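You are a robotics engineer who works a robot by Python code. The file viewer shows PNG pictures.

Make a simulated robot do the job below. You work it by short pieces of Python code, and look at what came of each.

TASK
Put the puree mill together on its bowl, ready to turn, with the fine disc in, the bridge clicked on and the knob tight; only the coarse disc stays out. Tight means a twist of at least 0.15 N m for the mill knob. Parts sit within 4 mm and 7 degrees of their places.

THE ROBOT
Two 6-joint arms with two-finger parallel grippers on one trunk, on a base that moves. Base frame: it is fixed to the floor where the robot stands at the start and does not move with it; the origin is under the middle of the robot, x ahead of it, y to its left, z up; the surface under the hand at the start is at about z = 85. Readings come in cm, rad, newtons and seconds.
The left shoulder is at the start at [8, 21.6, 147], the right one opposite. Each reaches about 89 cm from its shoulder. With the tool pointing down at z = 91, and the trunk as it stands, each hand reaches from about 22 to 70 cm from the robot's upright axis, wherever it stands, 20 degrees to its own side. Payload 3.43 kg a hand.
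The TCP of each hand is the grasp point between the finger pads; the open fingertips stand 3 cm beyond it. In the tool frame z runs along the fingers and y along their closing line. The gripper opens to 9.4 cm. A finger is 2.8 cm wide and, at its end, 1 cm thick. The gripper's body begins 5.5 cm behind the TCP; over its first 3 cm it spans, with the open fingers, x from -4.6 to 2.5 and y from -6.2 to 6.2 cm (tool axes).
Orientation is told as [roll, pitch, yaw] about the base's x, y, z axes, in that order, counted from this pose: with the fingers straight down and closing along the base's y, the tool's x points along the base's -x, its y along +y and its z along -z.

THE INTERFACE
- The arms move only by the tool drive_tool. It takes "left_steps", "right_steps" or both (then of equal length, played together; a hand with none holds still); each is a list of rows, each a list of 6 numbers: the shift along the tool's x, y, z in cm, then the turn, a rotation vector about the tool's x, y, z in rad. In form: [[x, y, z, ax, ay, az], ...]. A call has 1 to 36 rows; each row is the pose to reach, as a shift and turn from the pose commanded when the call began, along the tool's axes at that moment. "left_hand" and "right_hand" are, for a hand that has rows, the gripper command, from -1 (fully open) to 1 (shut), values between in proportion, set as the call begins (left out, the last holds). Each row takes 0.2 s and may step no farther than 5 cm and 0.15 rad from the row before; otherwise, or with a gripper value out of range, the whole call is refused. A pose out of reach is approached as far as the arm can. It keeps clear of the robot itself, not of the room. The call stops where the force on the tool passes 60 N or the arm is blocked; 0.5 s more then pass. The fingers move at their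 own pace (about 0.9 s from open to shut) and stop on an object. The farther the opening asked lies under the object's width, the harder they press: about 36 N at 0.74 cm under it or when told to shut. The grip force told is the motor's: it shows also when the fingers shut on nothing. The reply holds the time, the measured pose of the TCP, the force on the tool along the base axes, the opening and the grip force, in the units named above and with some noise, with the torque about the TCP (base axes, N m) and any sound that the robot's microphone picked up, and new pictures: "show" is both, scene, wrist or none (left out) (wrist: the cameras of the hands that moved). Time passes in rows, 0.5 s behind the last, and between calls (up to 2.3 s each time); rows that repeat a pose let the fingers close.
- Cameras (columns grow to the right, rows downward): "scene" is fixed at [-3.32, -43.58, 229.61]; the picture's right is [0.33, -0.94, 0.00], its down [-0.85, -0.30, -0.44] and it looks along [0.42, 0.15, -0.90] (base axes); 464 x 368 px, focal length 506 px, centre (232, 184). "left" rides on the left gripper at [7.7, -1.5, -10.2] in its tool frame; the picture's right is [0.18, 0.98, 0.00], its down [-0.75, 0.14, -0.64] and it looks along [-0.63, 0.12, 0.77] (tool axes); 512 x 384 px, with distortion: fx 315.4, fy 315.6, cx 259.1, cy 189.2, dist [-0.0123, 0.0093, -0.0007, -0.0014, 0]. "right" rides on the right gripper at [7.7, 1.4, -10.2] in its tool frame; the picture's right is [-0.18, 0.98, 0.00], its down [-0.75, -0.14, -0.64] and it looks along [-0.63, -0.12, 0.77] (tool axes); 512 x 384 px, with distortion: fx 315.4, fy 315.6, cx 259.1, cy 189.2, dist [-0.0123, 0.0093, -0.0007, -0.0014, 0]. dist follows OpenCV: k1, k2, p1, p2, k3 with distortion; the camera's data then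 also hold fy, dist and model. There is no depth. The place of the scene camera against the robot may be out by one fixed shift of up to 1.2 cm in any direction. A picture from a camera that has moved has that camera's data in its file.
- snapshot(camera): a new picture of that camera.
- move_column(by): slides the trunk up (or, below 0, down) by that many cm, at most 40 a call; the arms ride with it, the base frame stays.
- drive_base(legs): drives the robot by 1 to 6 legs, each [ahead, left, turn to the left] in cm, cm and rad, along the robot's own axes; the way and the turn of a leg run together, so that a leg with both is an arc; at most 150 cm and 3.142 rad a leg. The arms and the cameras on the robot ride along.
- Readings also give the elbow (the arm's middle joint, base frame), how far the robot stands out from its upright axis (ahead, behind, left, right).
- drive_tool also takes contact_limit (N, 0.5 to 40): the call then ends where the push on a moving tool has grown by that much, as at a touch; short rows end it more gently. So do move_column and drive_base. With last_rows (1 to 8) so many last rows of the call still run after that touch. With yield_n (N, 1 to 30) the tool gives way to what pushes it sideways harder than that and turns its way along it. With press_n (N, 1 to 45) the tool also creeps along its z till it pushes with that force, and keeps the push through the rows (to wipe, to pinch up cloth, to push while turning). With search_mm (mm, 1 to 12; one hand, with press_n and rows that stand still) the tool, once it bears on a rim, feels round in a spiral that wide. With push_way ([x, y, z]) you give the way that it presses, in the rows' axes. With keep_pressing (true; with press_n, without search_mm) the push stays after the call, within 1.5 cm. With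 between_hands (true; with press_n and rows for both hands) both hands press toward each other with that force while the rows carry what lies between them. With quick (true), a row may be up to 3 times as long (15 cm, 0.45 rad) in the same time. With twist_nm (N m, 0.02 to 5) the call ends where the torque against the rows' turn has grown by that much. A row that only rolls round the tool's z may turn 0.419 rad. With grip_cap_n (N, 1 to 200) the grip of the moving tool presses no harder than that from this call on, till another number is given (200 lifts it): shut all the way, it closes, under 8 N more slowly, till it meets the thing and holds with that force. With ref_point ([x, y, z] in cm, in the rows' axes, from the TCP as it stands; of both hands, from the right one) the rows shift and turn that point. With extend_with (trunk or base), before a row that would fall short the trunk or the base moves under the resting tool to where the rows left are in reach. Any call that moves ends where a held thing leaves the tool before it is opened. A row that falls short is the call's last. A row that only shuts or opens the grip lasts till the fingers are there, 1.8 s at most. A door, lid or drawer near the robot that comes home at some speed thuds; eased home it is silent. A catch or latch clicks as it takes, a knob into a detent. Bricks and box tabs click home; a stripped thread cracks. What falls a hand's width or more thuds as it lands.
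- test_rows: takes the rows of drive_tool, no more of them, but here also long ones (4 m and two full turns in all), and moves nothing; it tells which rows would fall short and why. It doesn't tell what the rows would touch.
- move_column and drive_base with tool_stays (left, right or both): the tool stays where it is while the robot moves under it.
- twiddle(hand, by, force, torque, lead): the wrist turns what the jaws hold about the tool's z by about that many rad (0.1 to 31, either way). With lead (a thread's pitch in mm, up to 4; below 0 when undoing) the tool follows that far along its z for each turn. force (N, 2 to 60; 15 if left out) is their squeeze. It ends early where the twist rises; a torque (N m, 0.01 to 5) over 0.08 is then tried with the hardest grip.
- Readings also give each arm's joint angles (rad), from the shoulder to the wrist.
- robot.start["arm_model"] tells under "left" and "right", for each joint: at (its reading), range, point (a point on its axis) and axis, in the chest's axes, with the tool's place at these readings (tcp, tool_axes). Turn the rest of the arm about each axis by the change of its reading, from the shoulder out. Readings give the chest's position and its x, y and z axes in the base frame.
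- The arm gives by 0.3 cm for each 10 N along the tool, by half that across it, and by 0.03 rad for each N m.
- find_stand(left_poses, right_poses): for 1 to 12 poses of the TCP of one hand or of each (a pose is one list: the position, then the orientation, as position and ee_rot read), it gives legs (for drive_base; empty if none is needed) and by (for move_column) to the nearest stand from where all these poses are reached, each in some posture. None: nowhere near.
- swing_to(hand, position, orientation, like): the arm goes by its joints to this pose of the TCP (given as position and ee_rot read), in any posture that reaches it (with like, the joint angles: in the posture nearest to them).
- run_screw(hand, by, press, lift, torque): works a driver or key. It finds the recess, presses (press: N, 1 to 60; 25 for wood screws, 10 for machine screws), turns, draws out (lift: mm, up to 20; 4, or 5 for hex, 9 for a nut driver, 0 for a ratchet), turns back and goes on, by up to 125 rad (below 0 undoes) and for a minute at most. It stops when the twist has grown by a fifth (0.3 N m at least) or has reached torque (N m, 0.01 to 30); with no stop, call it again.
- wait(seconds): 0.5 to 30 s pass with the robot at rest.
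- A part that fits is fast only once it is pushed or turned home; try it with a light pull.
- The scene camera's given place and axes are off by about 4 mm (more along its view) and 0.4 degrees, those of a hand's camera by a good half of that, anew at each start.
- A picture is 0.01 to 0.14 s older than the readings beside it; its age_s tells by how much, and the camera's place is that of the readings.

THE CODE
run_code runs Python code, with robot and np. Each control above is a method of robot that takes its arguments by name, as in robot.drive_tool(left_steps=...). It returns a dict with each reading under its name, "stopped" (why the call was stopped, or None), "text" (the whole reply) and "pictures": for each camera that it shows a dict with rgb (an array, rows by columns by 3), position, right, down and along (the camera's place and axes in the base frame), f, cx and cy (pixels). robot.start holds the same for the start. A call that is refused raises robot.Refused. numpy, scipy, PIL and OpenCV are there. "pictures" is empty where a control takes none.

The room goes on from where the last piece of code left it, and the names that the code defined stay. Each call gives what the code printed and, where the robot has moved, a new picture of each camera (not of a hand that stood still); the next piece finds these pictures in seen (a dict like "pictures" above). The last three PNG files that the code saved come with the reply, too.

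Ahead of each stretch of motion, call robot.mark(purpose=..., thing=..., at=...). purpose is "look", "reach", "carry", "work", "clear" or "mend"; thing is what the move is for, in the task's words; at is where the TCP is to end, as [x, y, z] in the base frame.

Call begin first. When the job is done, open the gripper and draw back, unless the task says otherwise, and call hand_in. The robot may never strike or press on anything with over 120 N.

Request:
begin()

```text
The code runs in /workdir/runs/start0.
clock: 0.0
left_position: [56.36, -7.65, 109.08]
left_ee_rot: [-0.002, 0.001, -0.001]
left_contact_force: [0.4, 1.3, -0.1]
left_wrist_torque: [-0.04, 0.02, 0.0]
left_gripper_width: 9.41
left_gripper_force: 0.0
left_joint angles: [-0.545, 0.679, 0.0, 1.278, 0.0, -1.957, 0.545]
left_elbow: [29.91, 8.46, 120.94]
right_position: [34.55, -43.55, 99.86]
right_ee_rot: [0.001, -0.001, 0.001]
right_contact_force: [0.2, 0.1, 0.4]
right_wrist_torque: [0.02, 0.01, -0.04]
right_gripper_width: 9.41
right_gripper_force: 0.0
right_joint angles: [0.693, 0.005, 0.0, 1.991, 0.0, -1.997, -0.693]
right_elbow: [10.76, -24.19, 110.56]
trunk travel left (down, up): [-80.1, 3.9]
robot x, y, heading: [-0.05, 0.1, -0.001]
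stands out: [61.6, 33.3, 31.1, 49.7]
chest position: [0.05, 0.08, 146.95]
chest axes: [[1.0, 0.0, -0.0002], [0.0, 1.0, 0.0001], [0.0002, -0.0001, 1.0]]
at 0 s; pictures: scene, right, left
```

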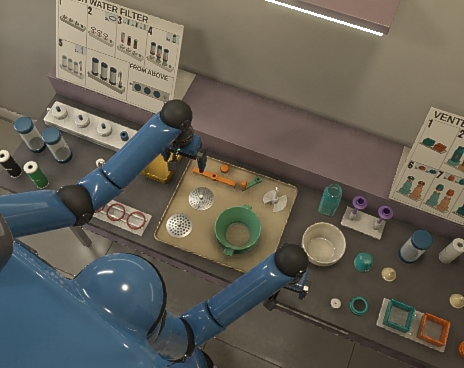

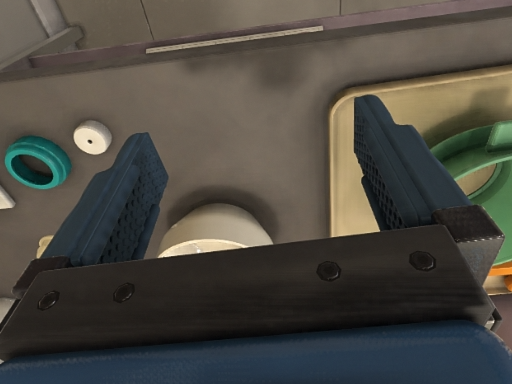

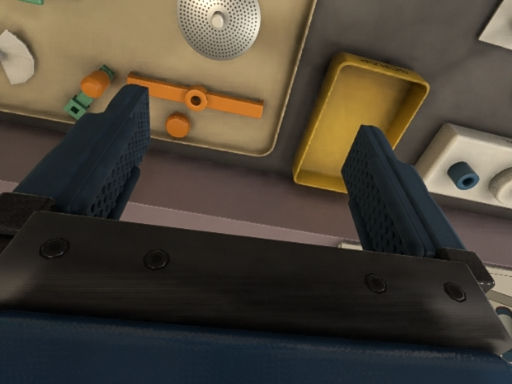

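```python
from PIL import Image
import numpy as np, cv2
print(robot.start.keys())
print(robot.start.get('arm_model'))
P=robot.start['pictures']
for k,v in P.items():
    print(k,{a:(b if a!='rgb' else b.shape) for a,b in v.items()})
def up(rgb,box=None,s=4,name='a.png'):
    im=Image.fromarray(np.asarray(rgb).astype(np.uint8))
    if box: im=im.crop(box)
    im=im.resize((int(im.width*s),int(im.height*s)),Image.BICUBIC); im.save(name); return im
up(P['scene']['rgb'],(140,140,370,290),5,'a.png')
up(P['left']['rgb'],(0,0,300,180),4,'b.png')
up(P['scene']['rgb'],None,3,'c.png')
```

```text
dict_keys(['stopped', 'text', 'clock', 'left_position', 'left_ee_rot', 'left_contact_force', 'left_wrist_torque', 'left_gripper_width', 'left_gripper_force', 'left_joint angles', 'left_elbow', 'right_position', 'right_ee_rot', 'right_contact_force', 'right_wrist_torque', 'right_gripper_width', 'right_gripper_force', 'right_joint angles', 'right_elbow', 'trunk travel left (down, up)', 'robot x, y, heading', 'stands out', 'chest position', 'chest axes', 'pictures', 'arm_model'])
{'left': {'at': [-0.54472, 0.67946, 0.0, 1.27793, -0.00035, -1.95721, 0.54384], 'range': [[-1.8675, 1.8675], [-1.15192, 2.16421], [0.0, 0.0], [0.03491, 2.56563], [-2.86234, 2.86234], [-2.00713, 2.00713], [-3.00197, 3.00197]], 'point': [[7.97, 21.58, 10.21], [7.97, 21.58, 0.02], [13.81, 18.04, -8.44], [29.91, 8.28, -25.84], [39.16, 2.68, -25.44], [56.26, -7.68, -17.29], [56.26, -7.68, -24.29]], 'axis': [[-0.0002, 0.0001, 1.0], [-0.5182, -0.8552, 0.0], [0.0, 0.0, 0.0], [-0.5182, -0.8552, 0.0], [-0.792, 0.4799, -0.3773], [-0.5181, -0.8553, -0.0003], [-0.0005, -0.0001, 1.0]], 'slides': [False, False, False, False, False, False, False], 'tcp': [56.27, -7.68, -37.79], 'tool_axes': [[-1.0, 0.0009, -0.0005], [0.0009, 1.0,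 0.0001], [0.0005, 0.0001, -1.0]]}, 'right': {'at': [0.69324, 0.00576, 0.0, 1.99107, 0.0, -1.99683, -0.69324], 'range': [[-1.8675, 1.8675], [-1.15192, 2.16421], [0.0, 0.0], [0.03491, 2.56563], [-2.86234, 2.86234], [-2.00713, 2.00713], [-3.00197, 3.00197]], 'point': [[7.97, -21.55, 10.21], [7.97, -21.55, 0.03], [8.02, -21.59, -10.85], [10.98, -24.05, -36.2], [19.28, -30.94, -35.36], [34.4, -43.51, -26.43], [34.4, -43.51, -33.43]], 'axis': [[0.0002, -0.0001, -1.0], [-0.6391, -0.7691, -0.0001], [0.0, 0.0, 0.0], [-0.6391, -0.7691, -0.0001], [0.7003, -0.5819, 0.4135], [-0.6391, -0.7691, 0.0], [0.0002, -0.0002, -1.0]], 'slides': [False, False, False, False, False, False, False], 'tcp': [34.4, -43.51, -46.93], 'tool_axes': [[-1.0, 0.0001, -0.0002], [0.0001, 1.0, -0.0002], [0.0002, -0.0002, -1.0]]}}
scene {'position': array([ -3.32, -43.58, 229.61]), 'right': array([ 0.3324, -0.9431,  0.    ]), 'down': array([-0.8458, -0.2981, -0.4424]), 'along': array([ 0.4173,  0.1471, -0.8968]), 'f': 505.5, 'cx': 232.0, 'cy': 184.0, 'age_s': 0.039, 'rgb': (368, 464, 3)}
right {'position': array([ 26.74, -42.07, 110.13]), 'right': array([1.838e-01, 9.830e-01, 3.000e-04]), 'down': array([ 0.754 , -0.1413,  0.6415]), 'along': array([ 0.6306, -0.1176, -0.7671]), 'f': 315.4, 'cx': 259.1, 'cy': 189.2, 'fy': 315.6, 'dist': array([-0.0123,  0.0093, -0.0007, -0.0014,  0.    ]), 'model': 'radial', 'age_s': 0.034, 'rgb': (384, 512, 3)}
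left {'position': array([ 48.53,  -9.29, 119.31]), 'right': array([-1.825e-01,  9.832e-01,  4.000e-04]), 'down': array([0.7536, 0.1397, 0.6423]), 'along': array([ 0.6315,  0.1175, -0.7664]), 'f': 315.4, 'cx': 259.1, 'cy': 189.2, 'fy': 315.6, 'dist': array([-0.0123,  0.0093, -0.0007, -0.0014,  0.    ]), 'model': 'radial', 'age_s': 0.024, 'rgb': (384, 512, 3)}
at 0 s; pictures: a.png, b.png, c.png
```

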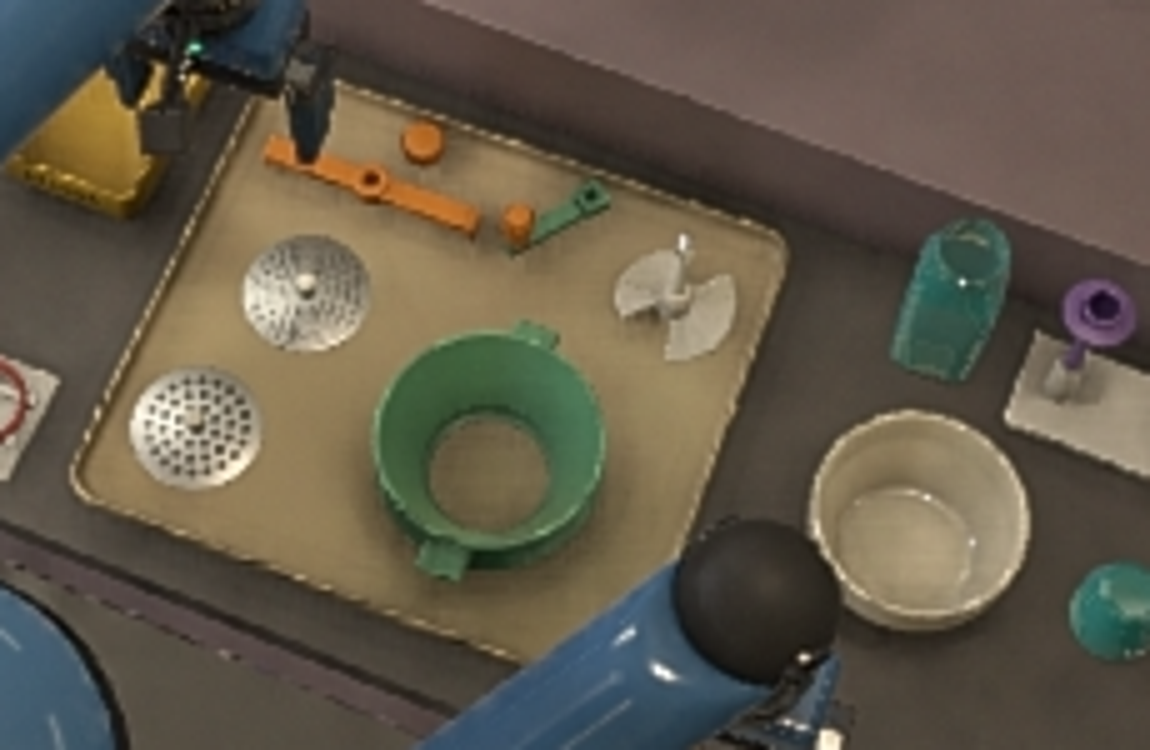

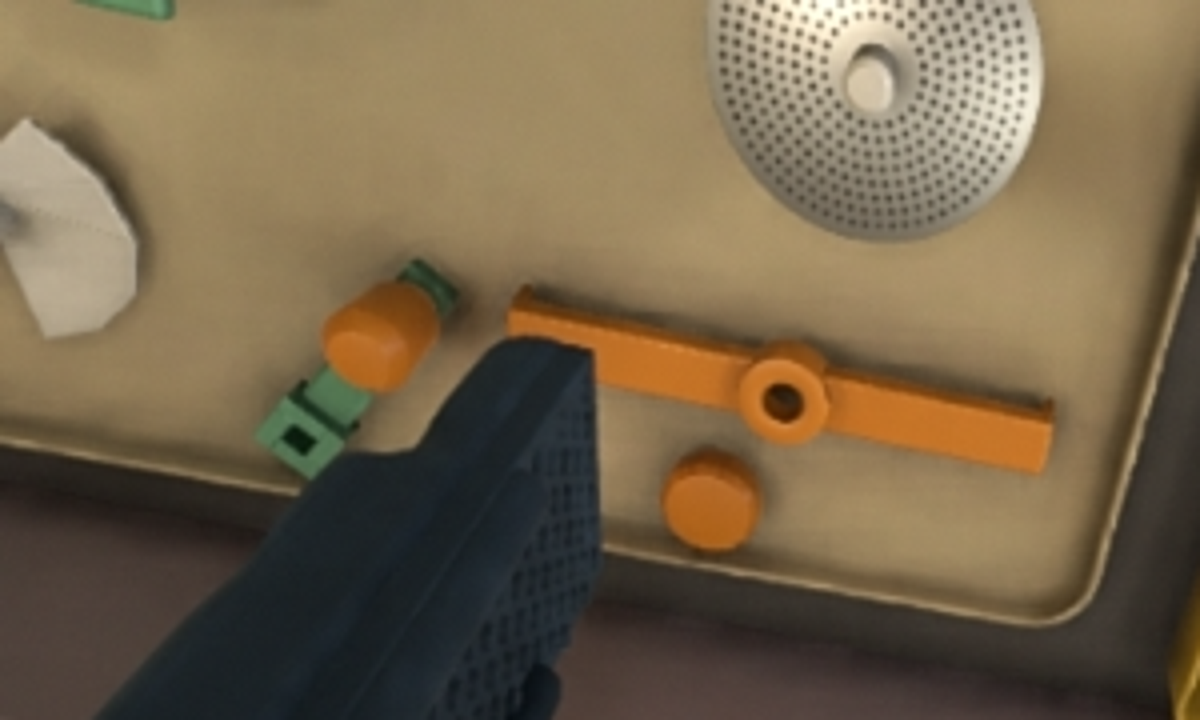

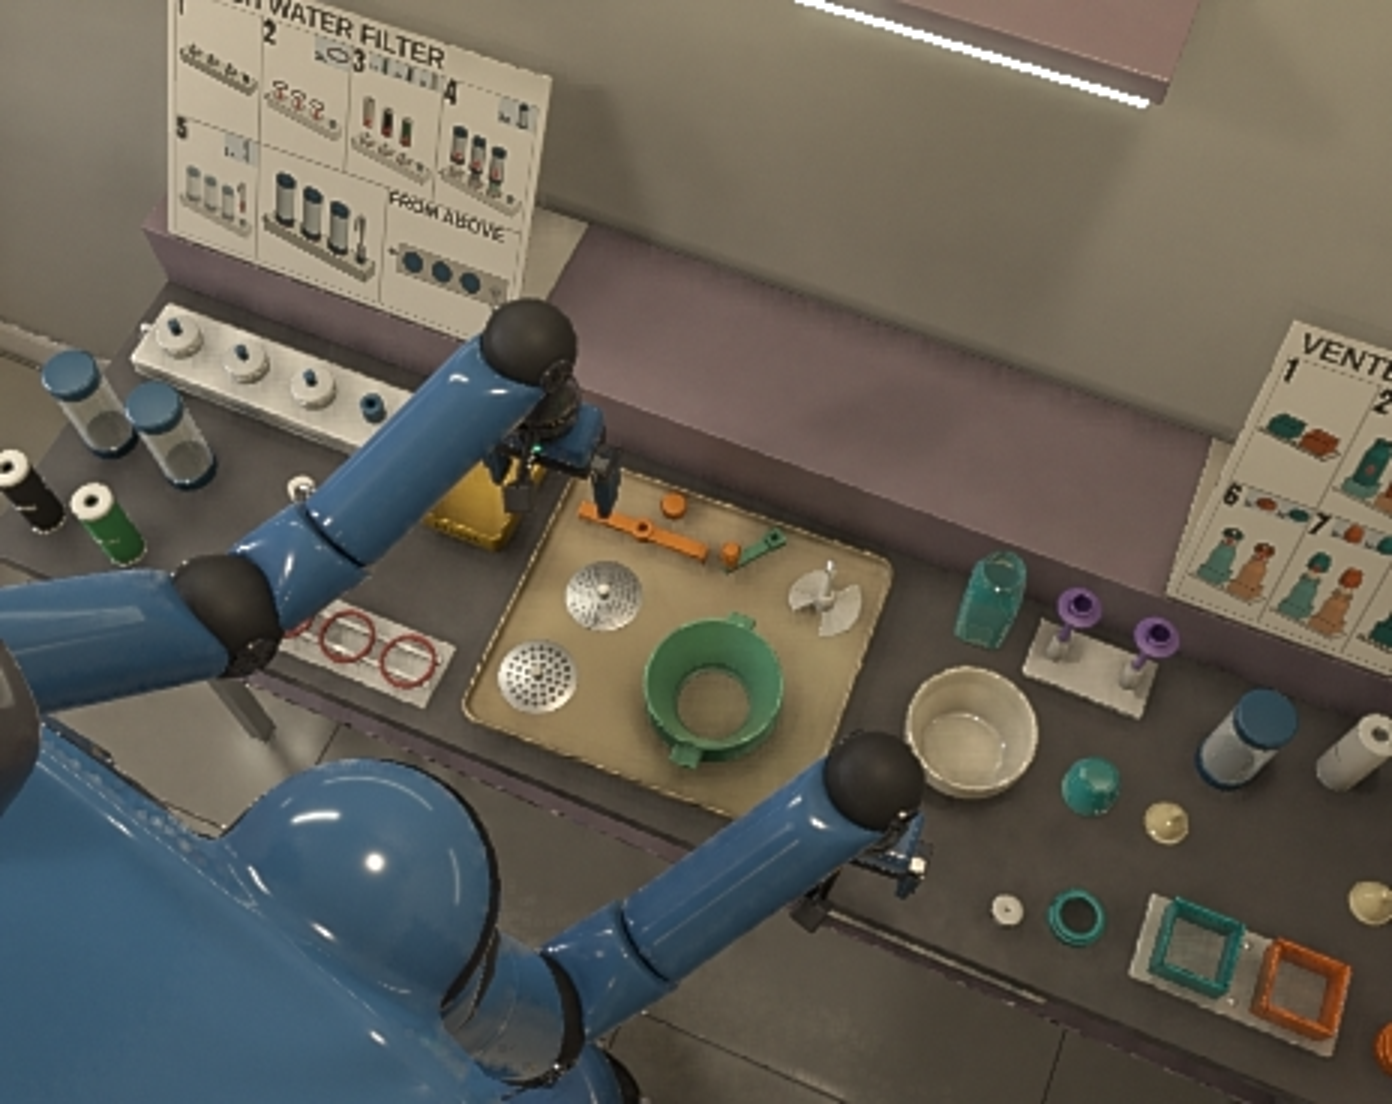

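```python
from scipy.spatial.transform import Rotation as Rot
from scipy.optimize import least_squares
def snap(cam,n=6):
    acc=None
    for i in range(n):
        r=robot.snapshot(camera=cam); p=r['pictures'][cam]
        acc=p['rgb'].astype(float) if acc is None else acc+p['rgb']
    q=dict(p); q['rgb']=(acc/n); return q
def Km(p): return np.array([[p['f'],0,p['cx']],[0,p.get('fy',p['f']),p['cy']],[0,0,1.]])
def Rm(p):
    M=np.array([p['right'],p['down'],p['along']],float); u,s,vt=np.linalg.svd(M); return u@vt
def ray(p,uv):
    d=np.array(p.get('dist',np.zeros(5)),float)
    x=cv2.undistortPoints(np.array([[uv]],float),Km(p),d)[0,0]
    v=Rm(p).T@np.array([x[0],x[1],1.]); return v/np.linalg.norm(v)
def onz(p,uv,z):
    v=ray(p,uv); o=np.array(p['position'],float); return o+v*(z-o[2])/v[2]
def proj(p,X):
    X=np.atleast_2d(np.array(X,float)); c=(X-np.array(p['position']))@Rm(p).T
    d=np.array(p.get('dist',np.zeros(5)),float)
    uv,_=cv2.projectPoints(c,np.zeros(3),np.zeros(3),Km(p),d); return uv[:,0,:]
def tri(obs):
    A=np.zeros((3,3));b=np.zeros(3)
    for p,uv in obs:
        v=ray(p,uv);M=np.eye(3)-np.outer(v,v);A+=M;b+=M@np.array(p['position'])
    X=np.linalg.solve(A,b)
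    return X,[np.round(proj(p,X)[0]-np.array(uv),1) for p,uv in obs]
from PIL import ImageDraw
def show(p,box=None,s=4,name='a.png',pts=None,grid=10,gain=1.0,lines=None,gamma=1.0):
    rgb=np.clip(255*(np.clip(np.asarray(p['rgb'],float)*gain,0,255)/255)**gamma,0,255).astype(np.uint8)
    H,W=rgb.shape[:2]
    if box is None: box=(0,0,W,H)
    im=Image.fromarray(rgb).crop(box); im=im.resize((int(im.width*s),int(im.height*s)),Image.LANCZOS)
    d=ImageDraw.Draw(im)
    T=lambda u,v:((u-box[0]+.5)*s,(v-box[1]+.5)*s)
    if grid:
        for u in range((box[0]//grid+1)*grid,box[2],grid):
            x,_=T(u,0); d.line([(x,0),(x,8)],fill=(255,255,0)); d.text((x+2,8),str(u),fill=(255,255,0))
        for v in range((box[1]//grid+1)*grid,box[3],grid):
            _,y=T(0,v); d.line([(0,y),(8,y)],fill=(255,255,0)); d.text((10,y-5),str(v),fill=(255,255,0))
    if pts is not None:
        for u,v in pts:
            x,y=T(u,v); d.ellipse([x-1.5,y-1.5,x+1.5,y+1.5],fill=(255,0,0))
    if lines is not None:
        for L in lines:
            d.line([T(u,v) for u,v in L],fill=(255,0,255),width=1)
    im.save(name)
S0=snap('scene',12); L0=snap('left',8); R0=snap('right',8)
show(S0,(205,195,275,265),16,'a.png',grid=5)
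show(S0,(185,155,295,220),12,'b.png',grid=5)
show(R0,(330,60,512,300),5,'c.png')
```

```text
at 0 s; pictures: a.png, b.png, c.png
```

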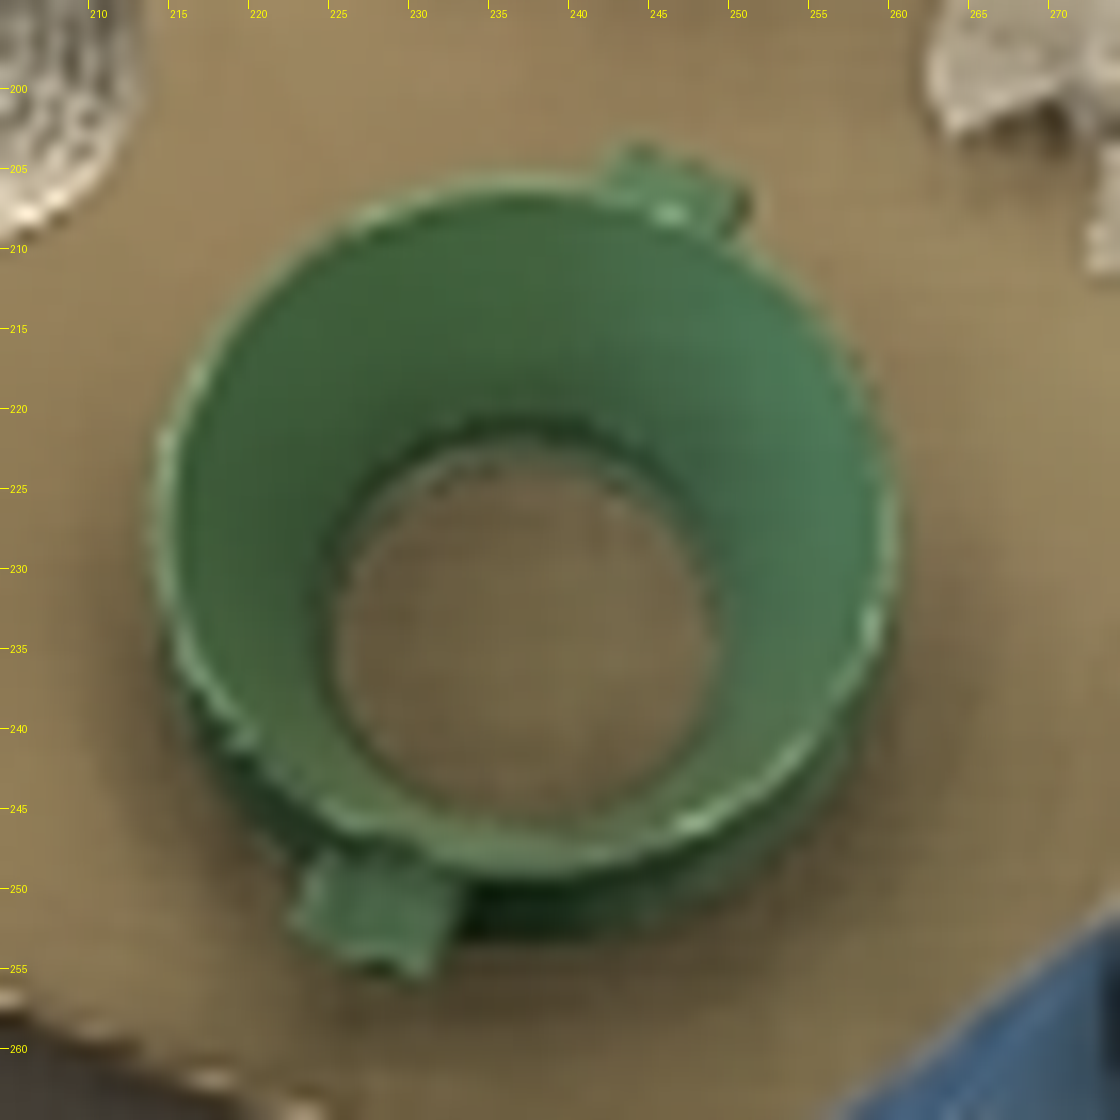

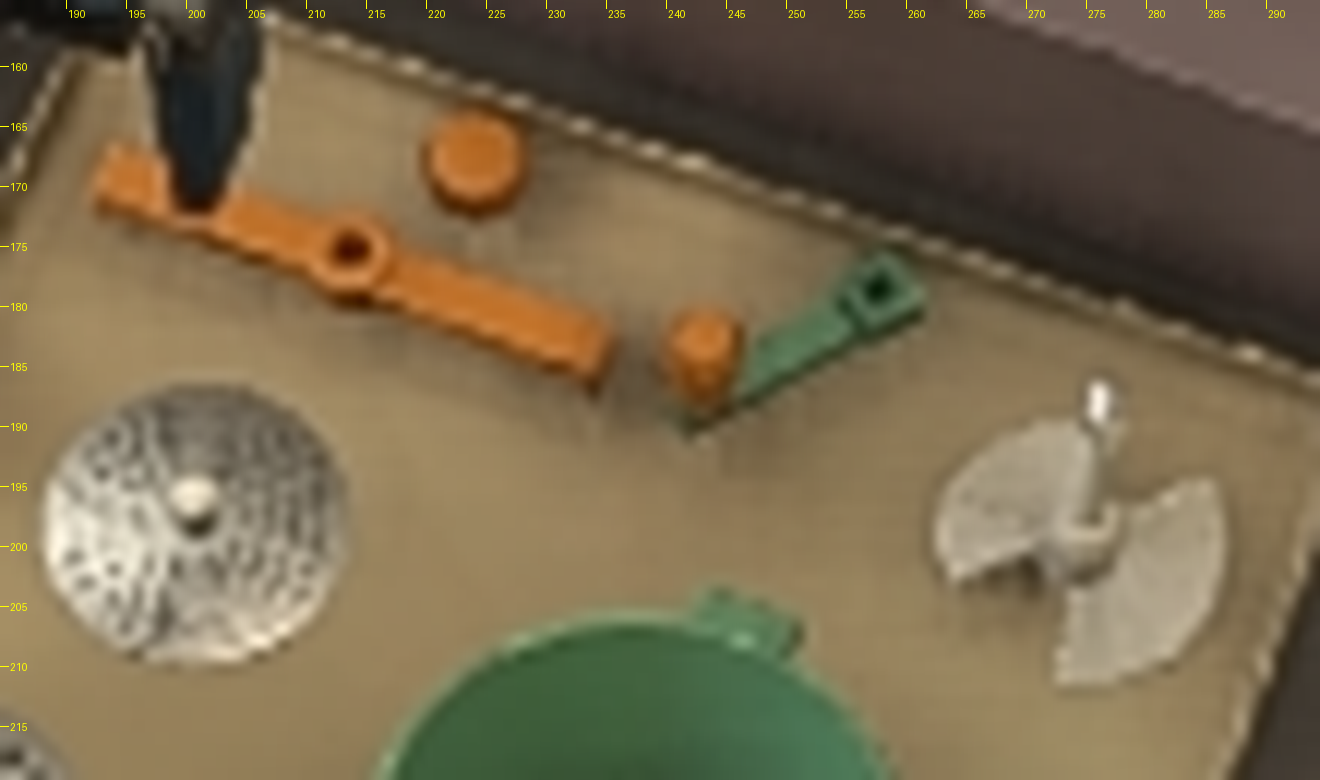

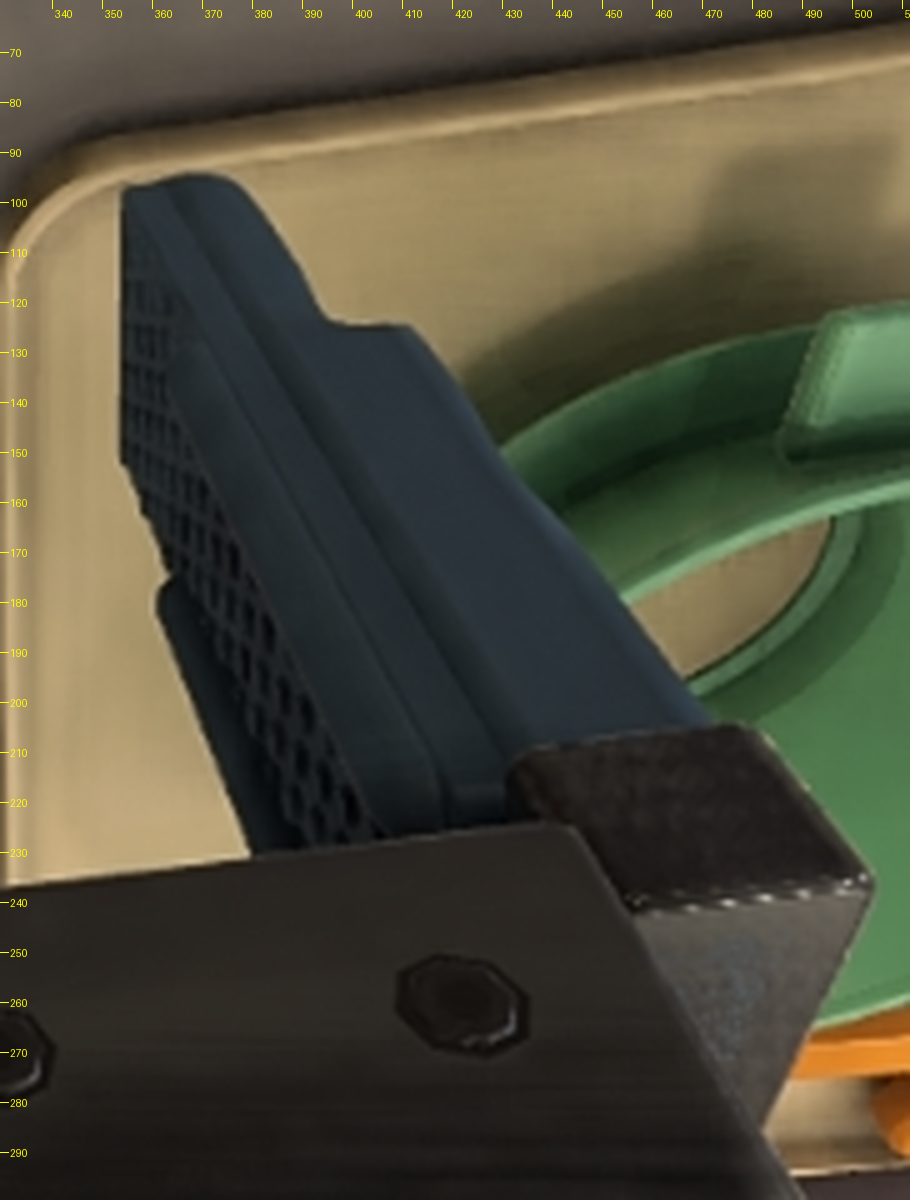

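```python
show(L0,(0,0,140,130),9,'a.png')
show(L0,(120,0,290,165),7,'b.png')
show(S0,(290,210,360,280),14,'c.png',grid=5)
```

```text
at 0 s; pictures: a.png, b.png, c.png
```

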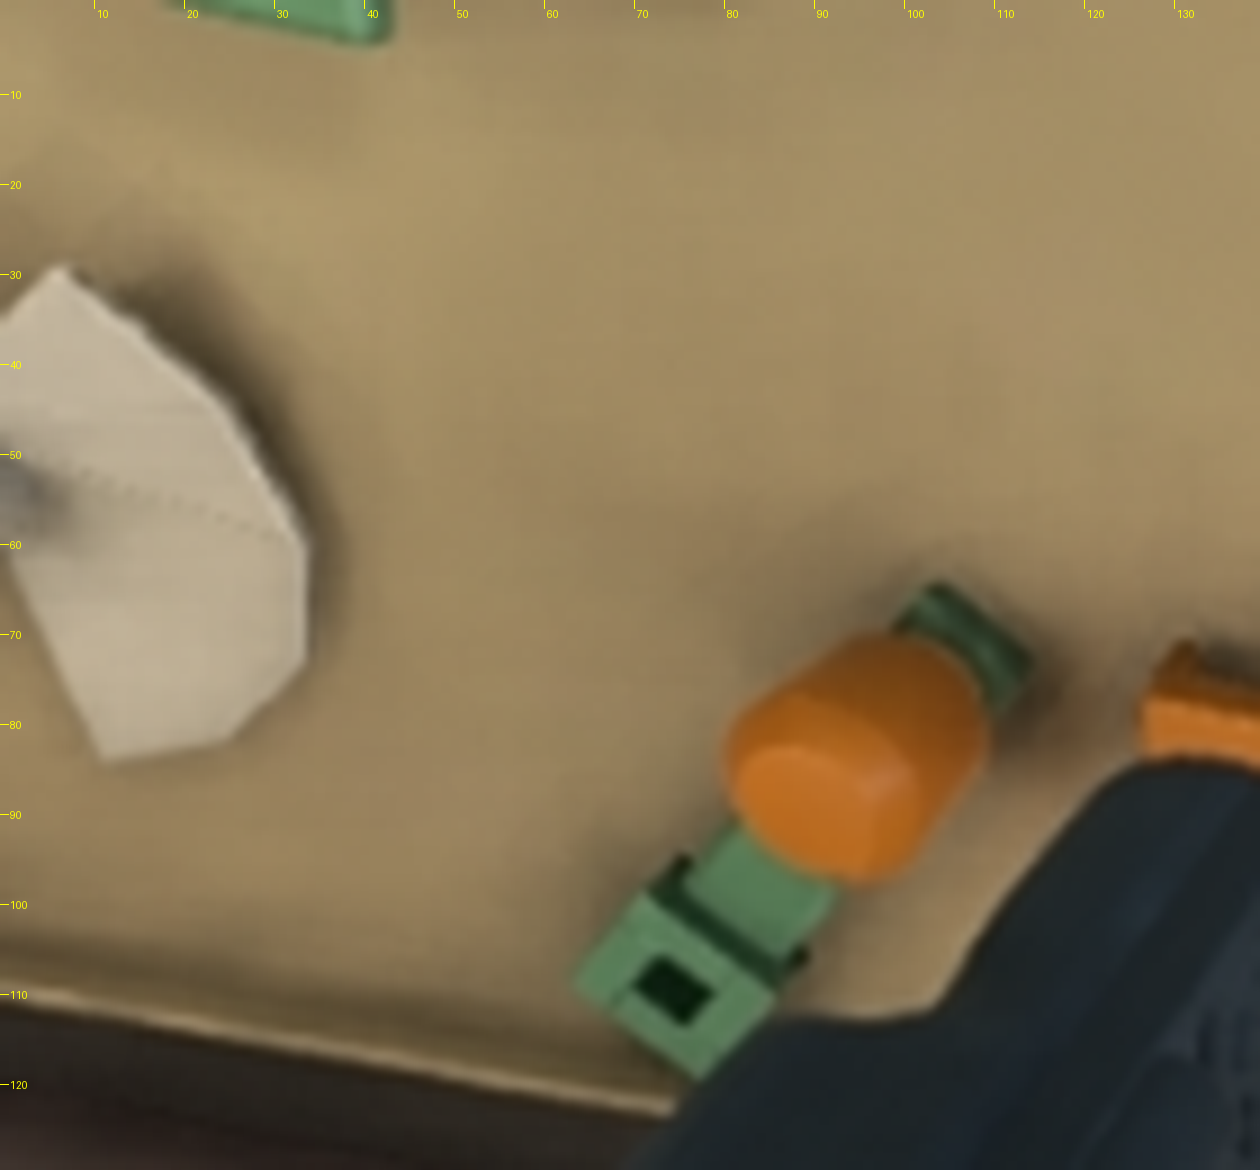

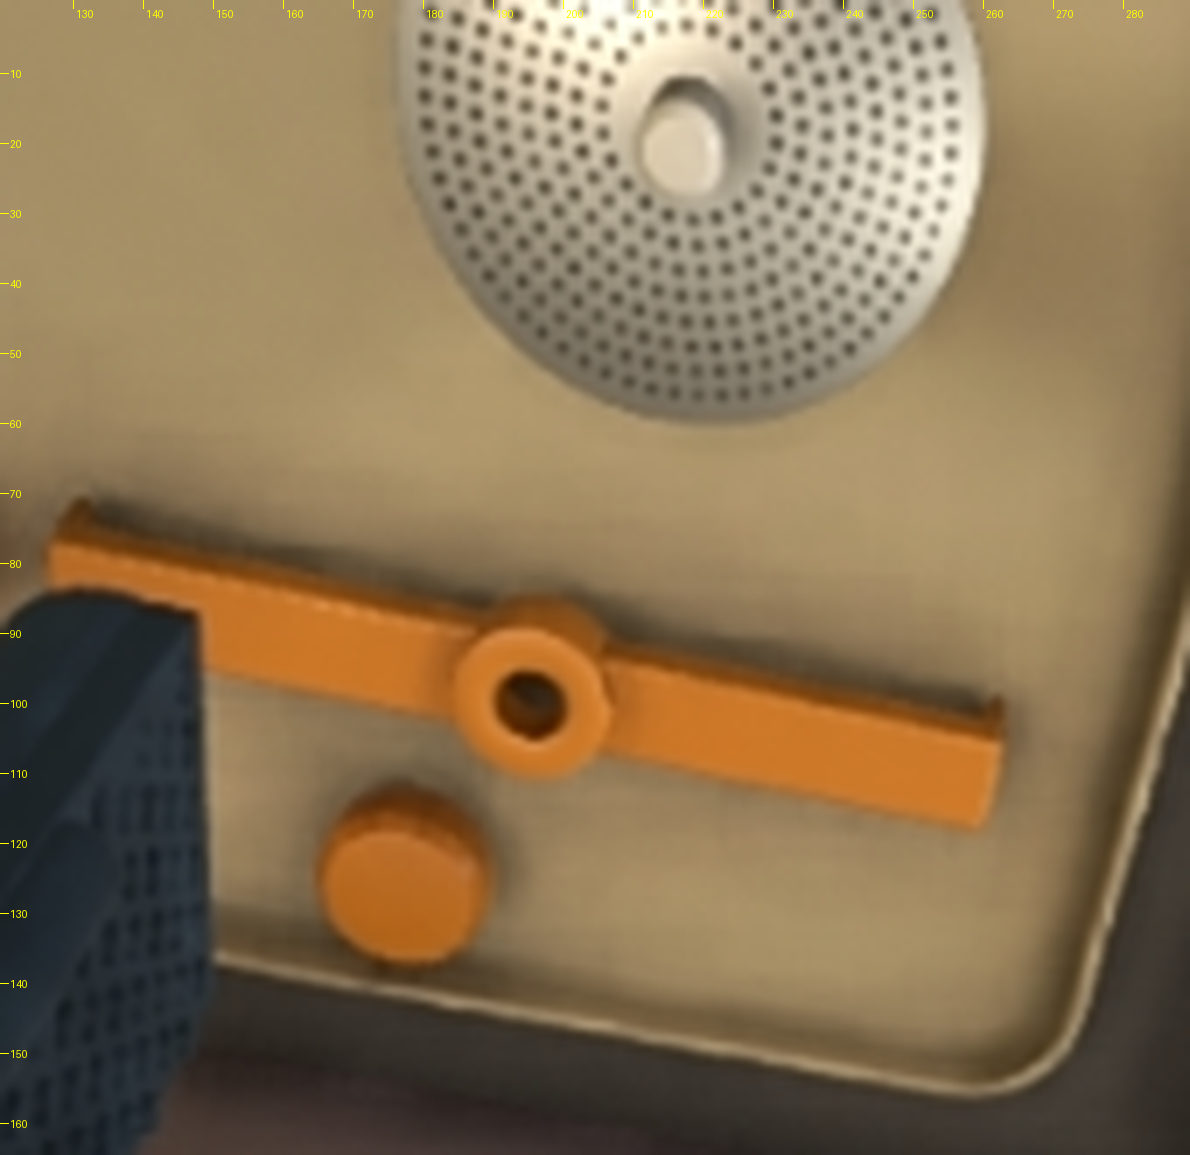

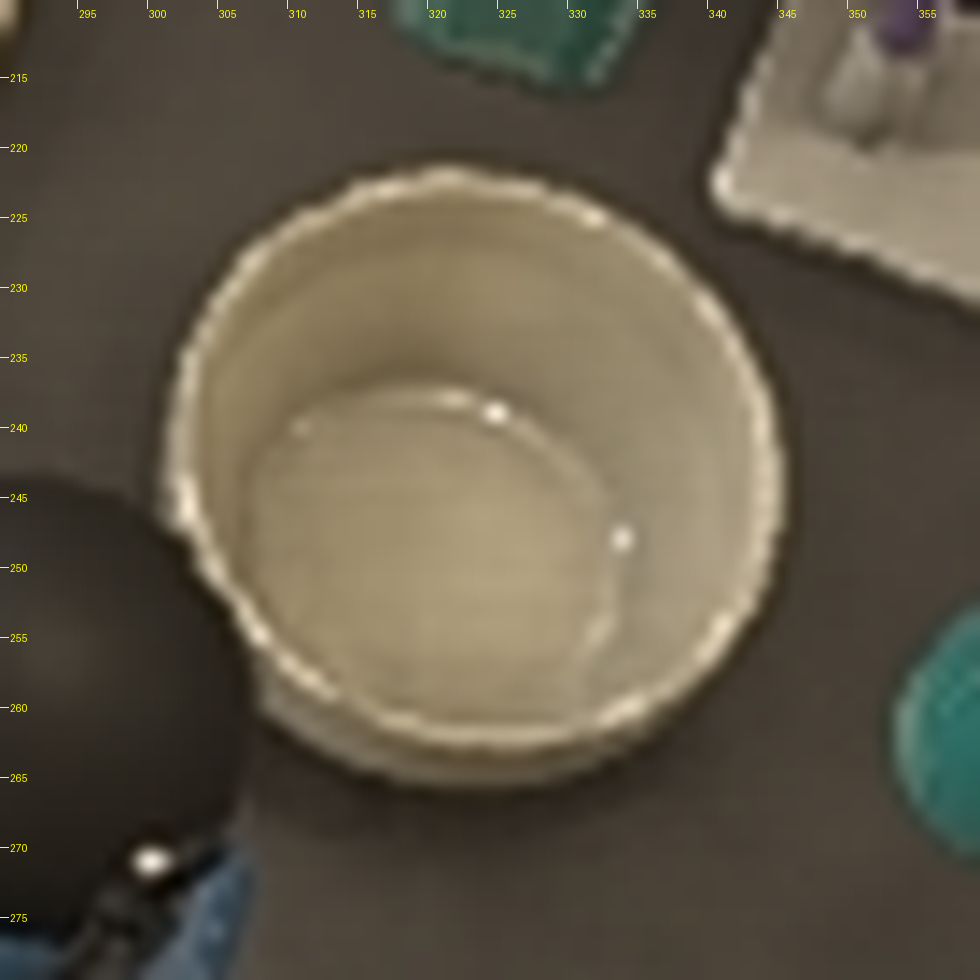

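```python
np.set_printoptions(precision=2,suppress=True,linewidth=150)
F={'discpeg':((200.6,195.8),(216.6,20.8)),
'bridgehole':((213.7,175.2),(195.4,100.2)),
'knob':((224.0,167.3),(177.2,127.8)),
'crankhole':((257.6,178.5),(74.3,109.5)),
'handle':((243.0,182.6),(89.2,89.4)),
'blade corner':((263.5,203),(6.3,29.3)),
'bridge end L near':((192.0,170.7),(262.8,105.6)),
'bridge end R near':((233.8,185.5),(126.6,77)),
'lug':((243.7,203.3),(42.5,4.2)),
}
for k,(a,b) in F.items():
    X,e=tri([(S0,a),(L0,b)]);print(k,X,e)
for z in (85,88,90,92):
    print(z,'hopper',[onz(S0,u,z) for u in [(237.3,227.3),(214,227),(260.7,228),(237,205.3),(237,249.2)]])
    print(z,'bowl',[onz(S0,u,z) for u in [(323.3,242.3),(301.3,241),(345.5,244)]])
print('hopper bottom',onz(S0,(237.3,234.5),86),onz(S0,(237.3,234.5),88))
print('bowl bottom',onz(S0,(320,250.5),85.3))
print('blade',onz(S0,(274.6,201),86),onz(S0,(276,187),94))
show(R0,(130,170,310,280),6,'a.png')
```

```text
discpeg [ 56.26 -12.05  85.92] [array([-0.3,  0.3]), array([-0.8,  1.1])]
bridgehole [ 64.46 -13.5   86.15] [array([ 0., -0.]), array([ 0. , -0.2])]
knob [ 68.54 -15.52  85.68] [array([ 0. , -0.2]), array([-0.1, -0.6])]
crankhole [ 68.16 -27.05  85.92] [array([ 0. , -0.2]), array([-0.1, -0.6])]
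handle [ 63.81 -23.56  88.96] [array([ 0.1, -0.3]), array([-0. , -0.9])]
blade corner [ 60.37 -31.51  86.52] [array([ 0.1, -0.2]), array([ 0. , -0.6])]
bridge end L near [64.69 -5.82 84.  ] [array([ 0. , -0.1]), array([ 0.1, -0.3])]
bridge end R near [ 63.13 -20.77  86.2 ] [array([ 0. , -0.1]), array([ 0. , -0.3])]
lug [ 56.87 -26.08  89.33] [array([-0.1,  0.2]), array([-0.2,  1.1])]
85 hopper [array([ 50.57, -26.31,  85.  ]), array([ 48.29, -19.55,  85.  ]), array([ 52.73, -33.13,  85.  ]), array([ 57.48, -23.8 ,  85.  ]), array([ 43.9 , -28.53,  85.  ])]
85 bowl [array([ 54.62, -52.37,  85.  ]), array([ 52.81, -46.  ,  85.  ]), array([ 56.32, -58.82,  85.  ])]
88 hopper [array([ 49.45, -26.66,  88.  ]), array([ 47.22, -20.04,  88.  ]), array([ 51.57, -33.35,  88.  ]), array([ 56.22, -24.21,  88.  ]), array([ 42.92, -28.84,  88.  ])]
88 bowl [array([ 53.42, -52.19,  88.  ]), array([ 51.65, -45.95,  88.  ]), array([ 55.08, -58.51,  88.  ])]
90 hopper [array([ 48.7, -26.9,  90. ]), array([ 46.51, -20.38,  90.  ]), array([ 50.79, -33.49,  90.  ]), array([ 55.38, -24.49,  90.  ]), array([ 42.27, -29.05,  90.  ])]
90 bowl [array([ 52.62, -52.07,  90.  ]), array([ 50.87, -45.91,  90.  ]), array([ 54.26, -58.3 ,  90.  ])]
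92 hopper [array([ 47.96, -27.14,  92.  ]), array([ 45.79, -20.71,  92.  ]), array([ 50.02, -33.64,  92.  ]), array([ 54.54, -24.76,  92.  ]), array([ 41.61, -29.25,  92.  ])]
92 bowl [array([ 51.82, -51.95,  92.  ]), array([ 50.1 , -45.88,  92.  ]), array([ 53.43, -58.09,  92.  ])]
hopper bottom [ 48.   -27.19  86.  ] [ 47.28 -27.42  88.  ]
bowl bottom [ 51.66 -52.09  85.3 ]
blade [ 62.34 -34.51  86.  ] [ 63.2  -34.05  94.  ]
at 0 s; pictures: a.png
```

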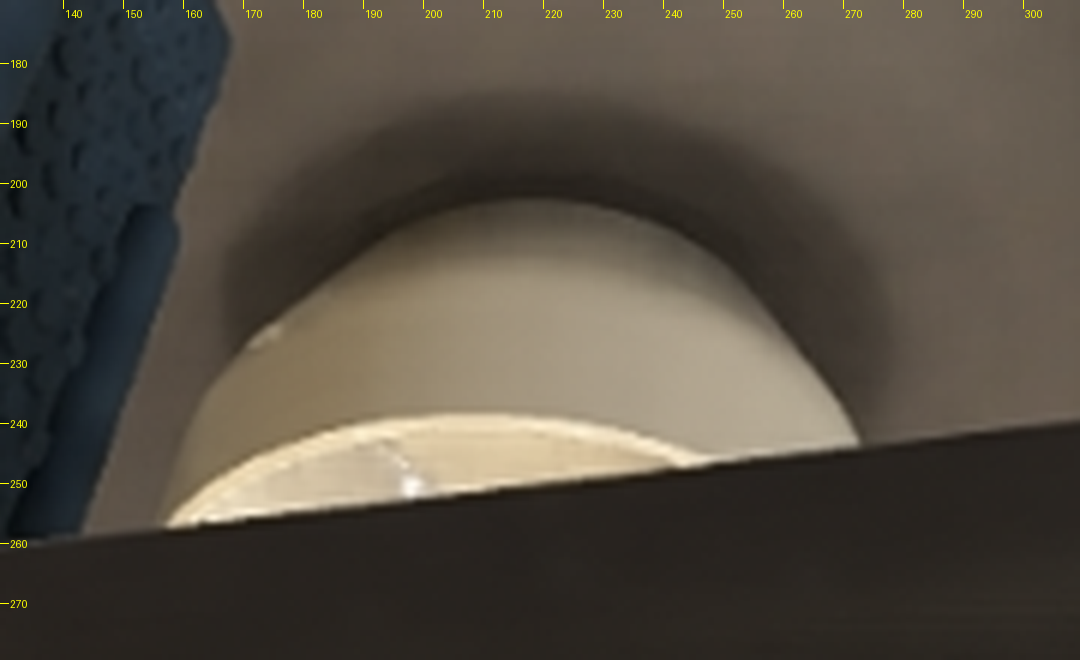

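```python
print('edge R',[onz(R0,u,85) for u in [(30,77),(250,46),(500,17)]])
print('edge S',[onz(S0,u,85) for u in [(150,252),(215,281),(330,326)]])
print('tray R',[onz(R0,u,86) for u in [(360,92),(500,73),(331,150)]])
print('back L',[onz(L0,u,85) for u in [(170,147),(280,171),(20,113)]])
print('back S',[onz(S0,u,85) for u in [(260,168),(300,182)]])
for k,(a,b) in F.items():
    print(k,[ (z,onz(L0,b,z)[:2],onz(S0,a,z)[:2]) for z in (86,87,88)])
for hand,poses in (('left',[[56.3,-12,88,0,0,0],[64,-13.5,88,0,0,0],[68,-15.5,88,0,0,0],[67,-27,88,0,0,0],[62,-34,92,0,0,0],[52,-52,108,0,0,0],[52,-52,95,0,0,0]]),
                   ('right',[[56.3,-12,88,0,0,0],[64,-13.5,88,0,0,0],[68,-15.5,88,0,0,0],[67,-27,88,0,0,0],[62,-34,92,0,0,0],[52,-52,108,0,0,0],[52,-52,95,0,0,0]])):
    r=robot.find_stand(**{hand+'_poses':poses}); print(hand,r.get('text'))
show(S0,(100,240,360,368),4,'a.png',gain=1.5)
show(R0,(0,0,512,140),2.5,'b.png',gain=1.5,grid=20)
```

```text
edge R [array([ 32.52, -61.8 ,  85.  ]), array([ 33.46, -44.01,  85.  ]), array([ 34.81, -25.99,  85.  ])]
edge S [array([34.42, -4.27, 85.  ]), array([ 32.59, -25.67,  85.  ]), array([ 31.25, -60.5 ,  85.  ])]
tray R [array([ 38.17, -36.03,  86.  ]), array([ 38.59, -25.47,  86.  ]), array([ 43.23, -38.53,  86.  ])]
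back L [array([ 71.97, -16.49,  85.  ]), array([73.12, -1.83, 85.  ]), array([ 70.42, -33.93,  85.  ])]
back S [array([ 72.43, -26.5 ,  85.  ]), array([ 71.86, -40.12,  85.  ])]
discpeg [(86, array([ 56.14, -11.97]), array([ 56.35, -12.12])), (87, array([ 55.91, -11.89]), array([ 55.93, -12.34])), (88, array([ 55.68, -11.81]), array([ 55.51, -12.56]))]
bridgehole [(86, array([ 64.55, -13.52]), array([ 64.51, -13.47])), (87, array([ 64.07, -13.39]), array([ 64.04, -13.68])), (88, array([ 63.59, -13.27]), array([ 63.57, -13.89]))]
knob [(86, array([ 68.42, -15.45]), array([ 68.3, -15.6])), (87, array([ 67.82, -15.27]), array([ 67.8, -15.8])), (88, array([ 67.22, -15.08]), array([ 67.3 , -15.99]))]
crankhole [(86, array([ 68.18, -27.01]), array([ 68.05, -27.07])), (87, array([ 67.59, -26.48]), array([ 67.56, -27.18])), (88, array([ 67.  , -25.95]), array([ 67.06, -27.3 ]))]
handle [(86, array([ 65.41, -24.97]), array([ 65.13, -23.15])), (87, array([ 64.9, -24.5]), array([ 64.65, -23.3 ])), (88, array([ 64.39, -24.03]), array([ 64.17, -23.44]))]
blade corner [(86, array([ 60.61, -31.88]), array([ 60.54, -31.46])), (87, array([ 60.25, -31.2 ]), array([ 60.1 , -31.54])), (88, array([ 59.89, -30.52]), array([ 59.65, -31.63]))]
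bridge end L near [(86, array([63.81, -6.01]), array([63.72, -6.34])), (87, array([63.35, -6.11]), array([63.26, -6.6 ])), (88, array([62.89, -6.21]), array([62.79, -6.86]))]
bridge end R near [(86, array([ 63.26, -20.85]), array([ 63.19, -20.74])), (87, array([ 62.82, -20.5 ]), array([ 62.73, -20.9 ])), (88, array([ 62.38, -20.15]), array([ 62.26, -21.06]))]
lug [(86, array([ 57.71, -27.91]), array([ 58.4 , -25.68])), (87, array([ 57.43, -27.35]), array([ 57.97, -25.81])), (88, array([ 57.16, -26.8 ]), array([ 57.54, -25.93]))]
left legs: [[7.5, -7.5, 0.0], [0.0, 0.0, -1.047]]
by: 0.0
right legs: [[15.0, 15.0, 0.0], [0.0, 0.0, 0.262]]
by: 0.0
at 0 s; pictures: scene, a.png, b.png
```

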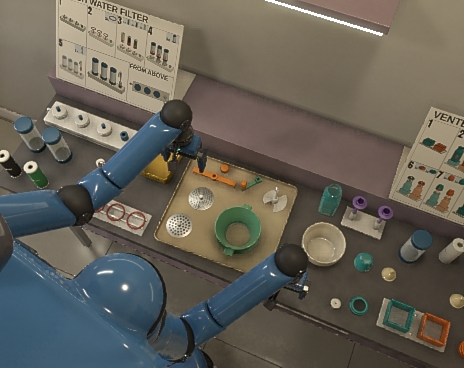

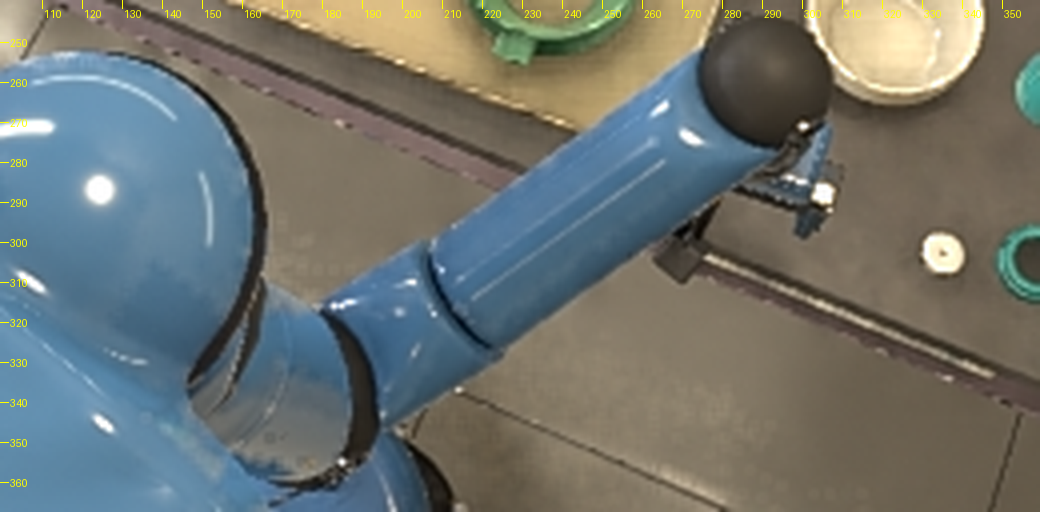

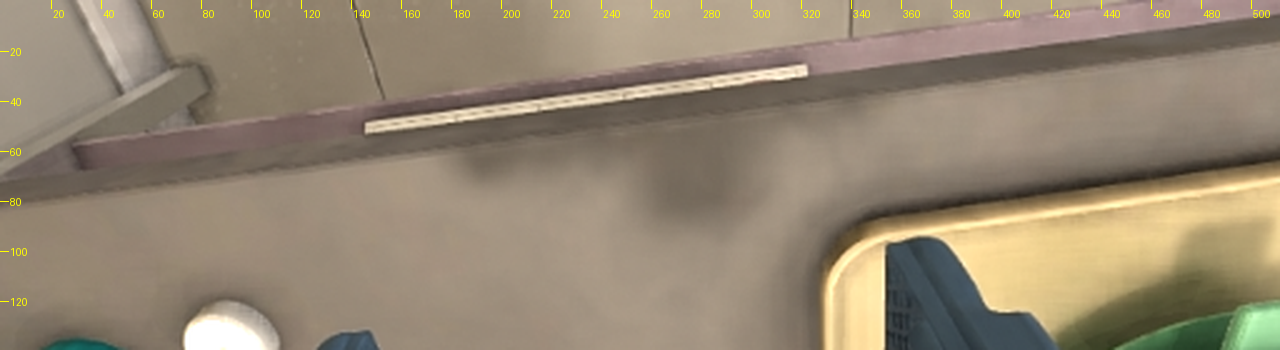

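```python
show(L0,(100,120,360,260),5,'a.png',gain=1.5)
show(S0,(180,70,400,210),5,'b.png',gain=1.3)
print('foot',[onz(R0,u,z) for u,z in [((75,28),3),((75,28),0),((0,65),0)]])
print('foot S',[onz(S0,u,z) for u,z in [((90,245),3),((72,228),3)]])
print('base S',[onz(S0,(212,362),z) for z in (20,30,40)])
```

```text
foot [array([  40.22, -102.65,    3.  ]), array([  40.6 , -104.34,    0.  ]), array([  46.51, -135.94,    0.  ])]
foot S [array([49.58, 46.1 ,  3.  ]), array([54.45, 58.09,  3.  ])]
base S [array([ 17.85, -27.76,  20.  ]), array([ 16.84, -28.52,  30.  ]), array([ 15.83, -29.27,  40.  ])]
at 0 s; pictures: a.png, b.png
```

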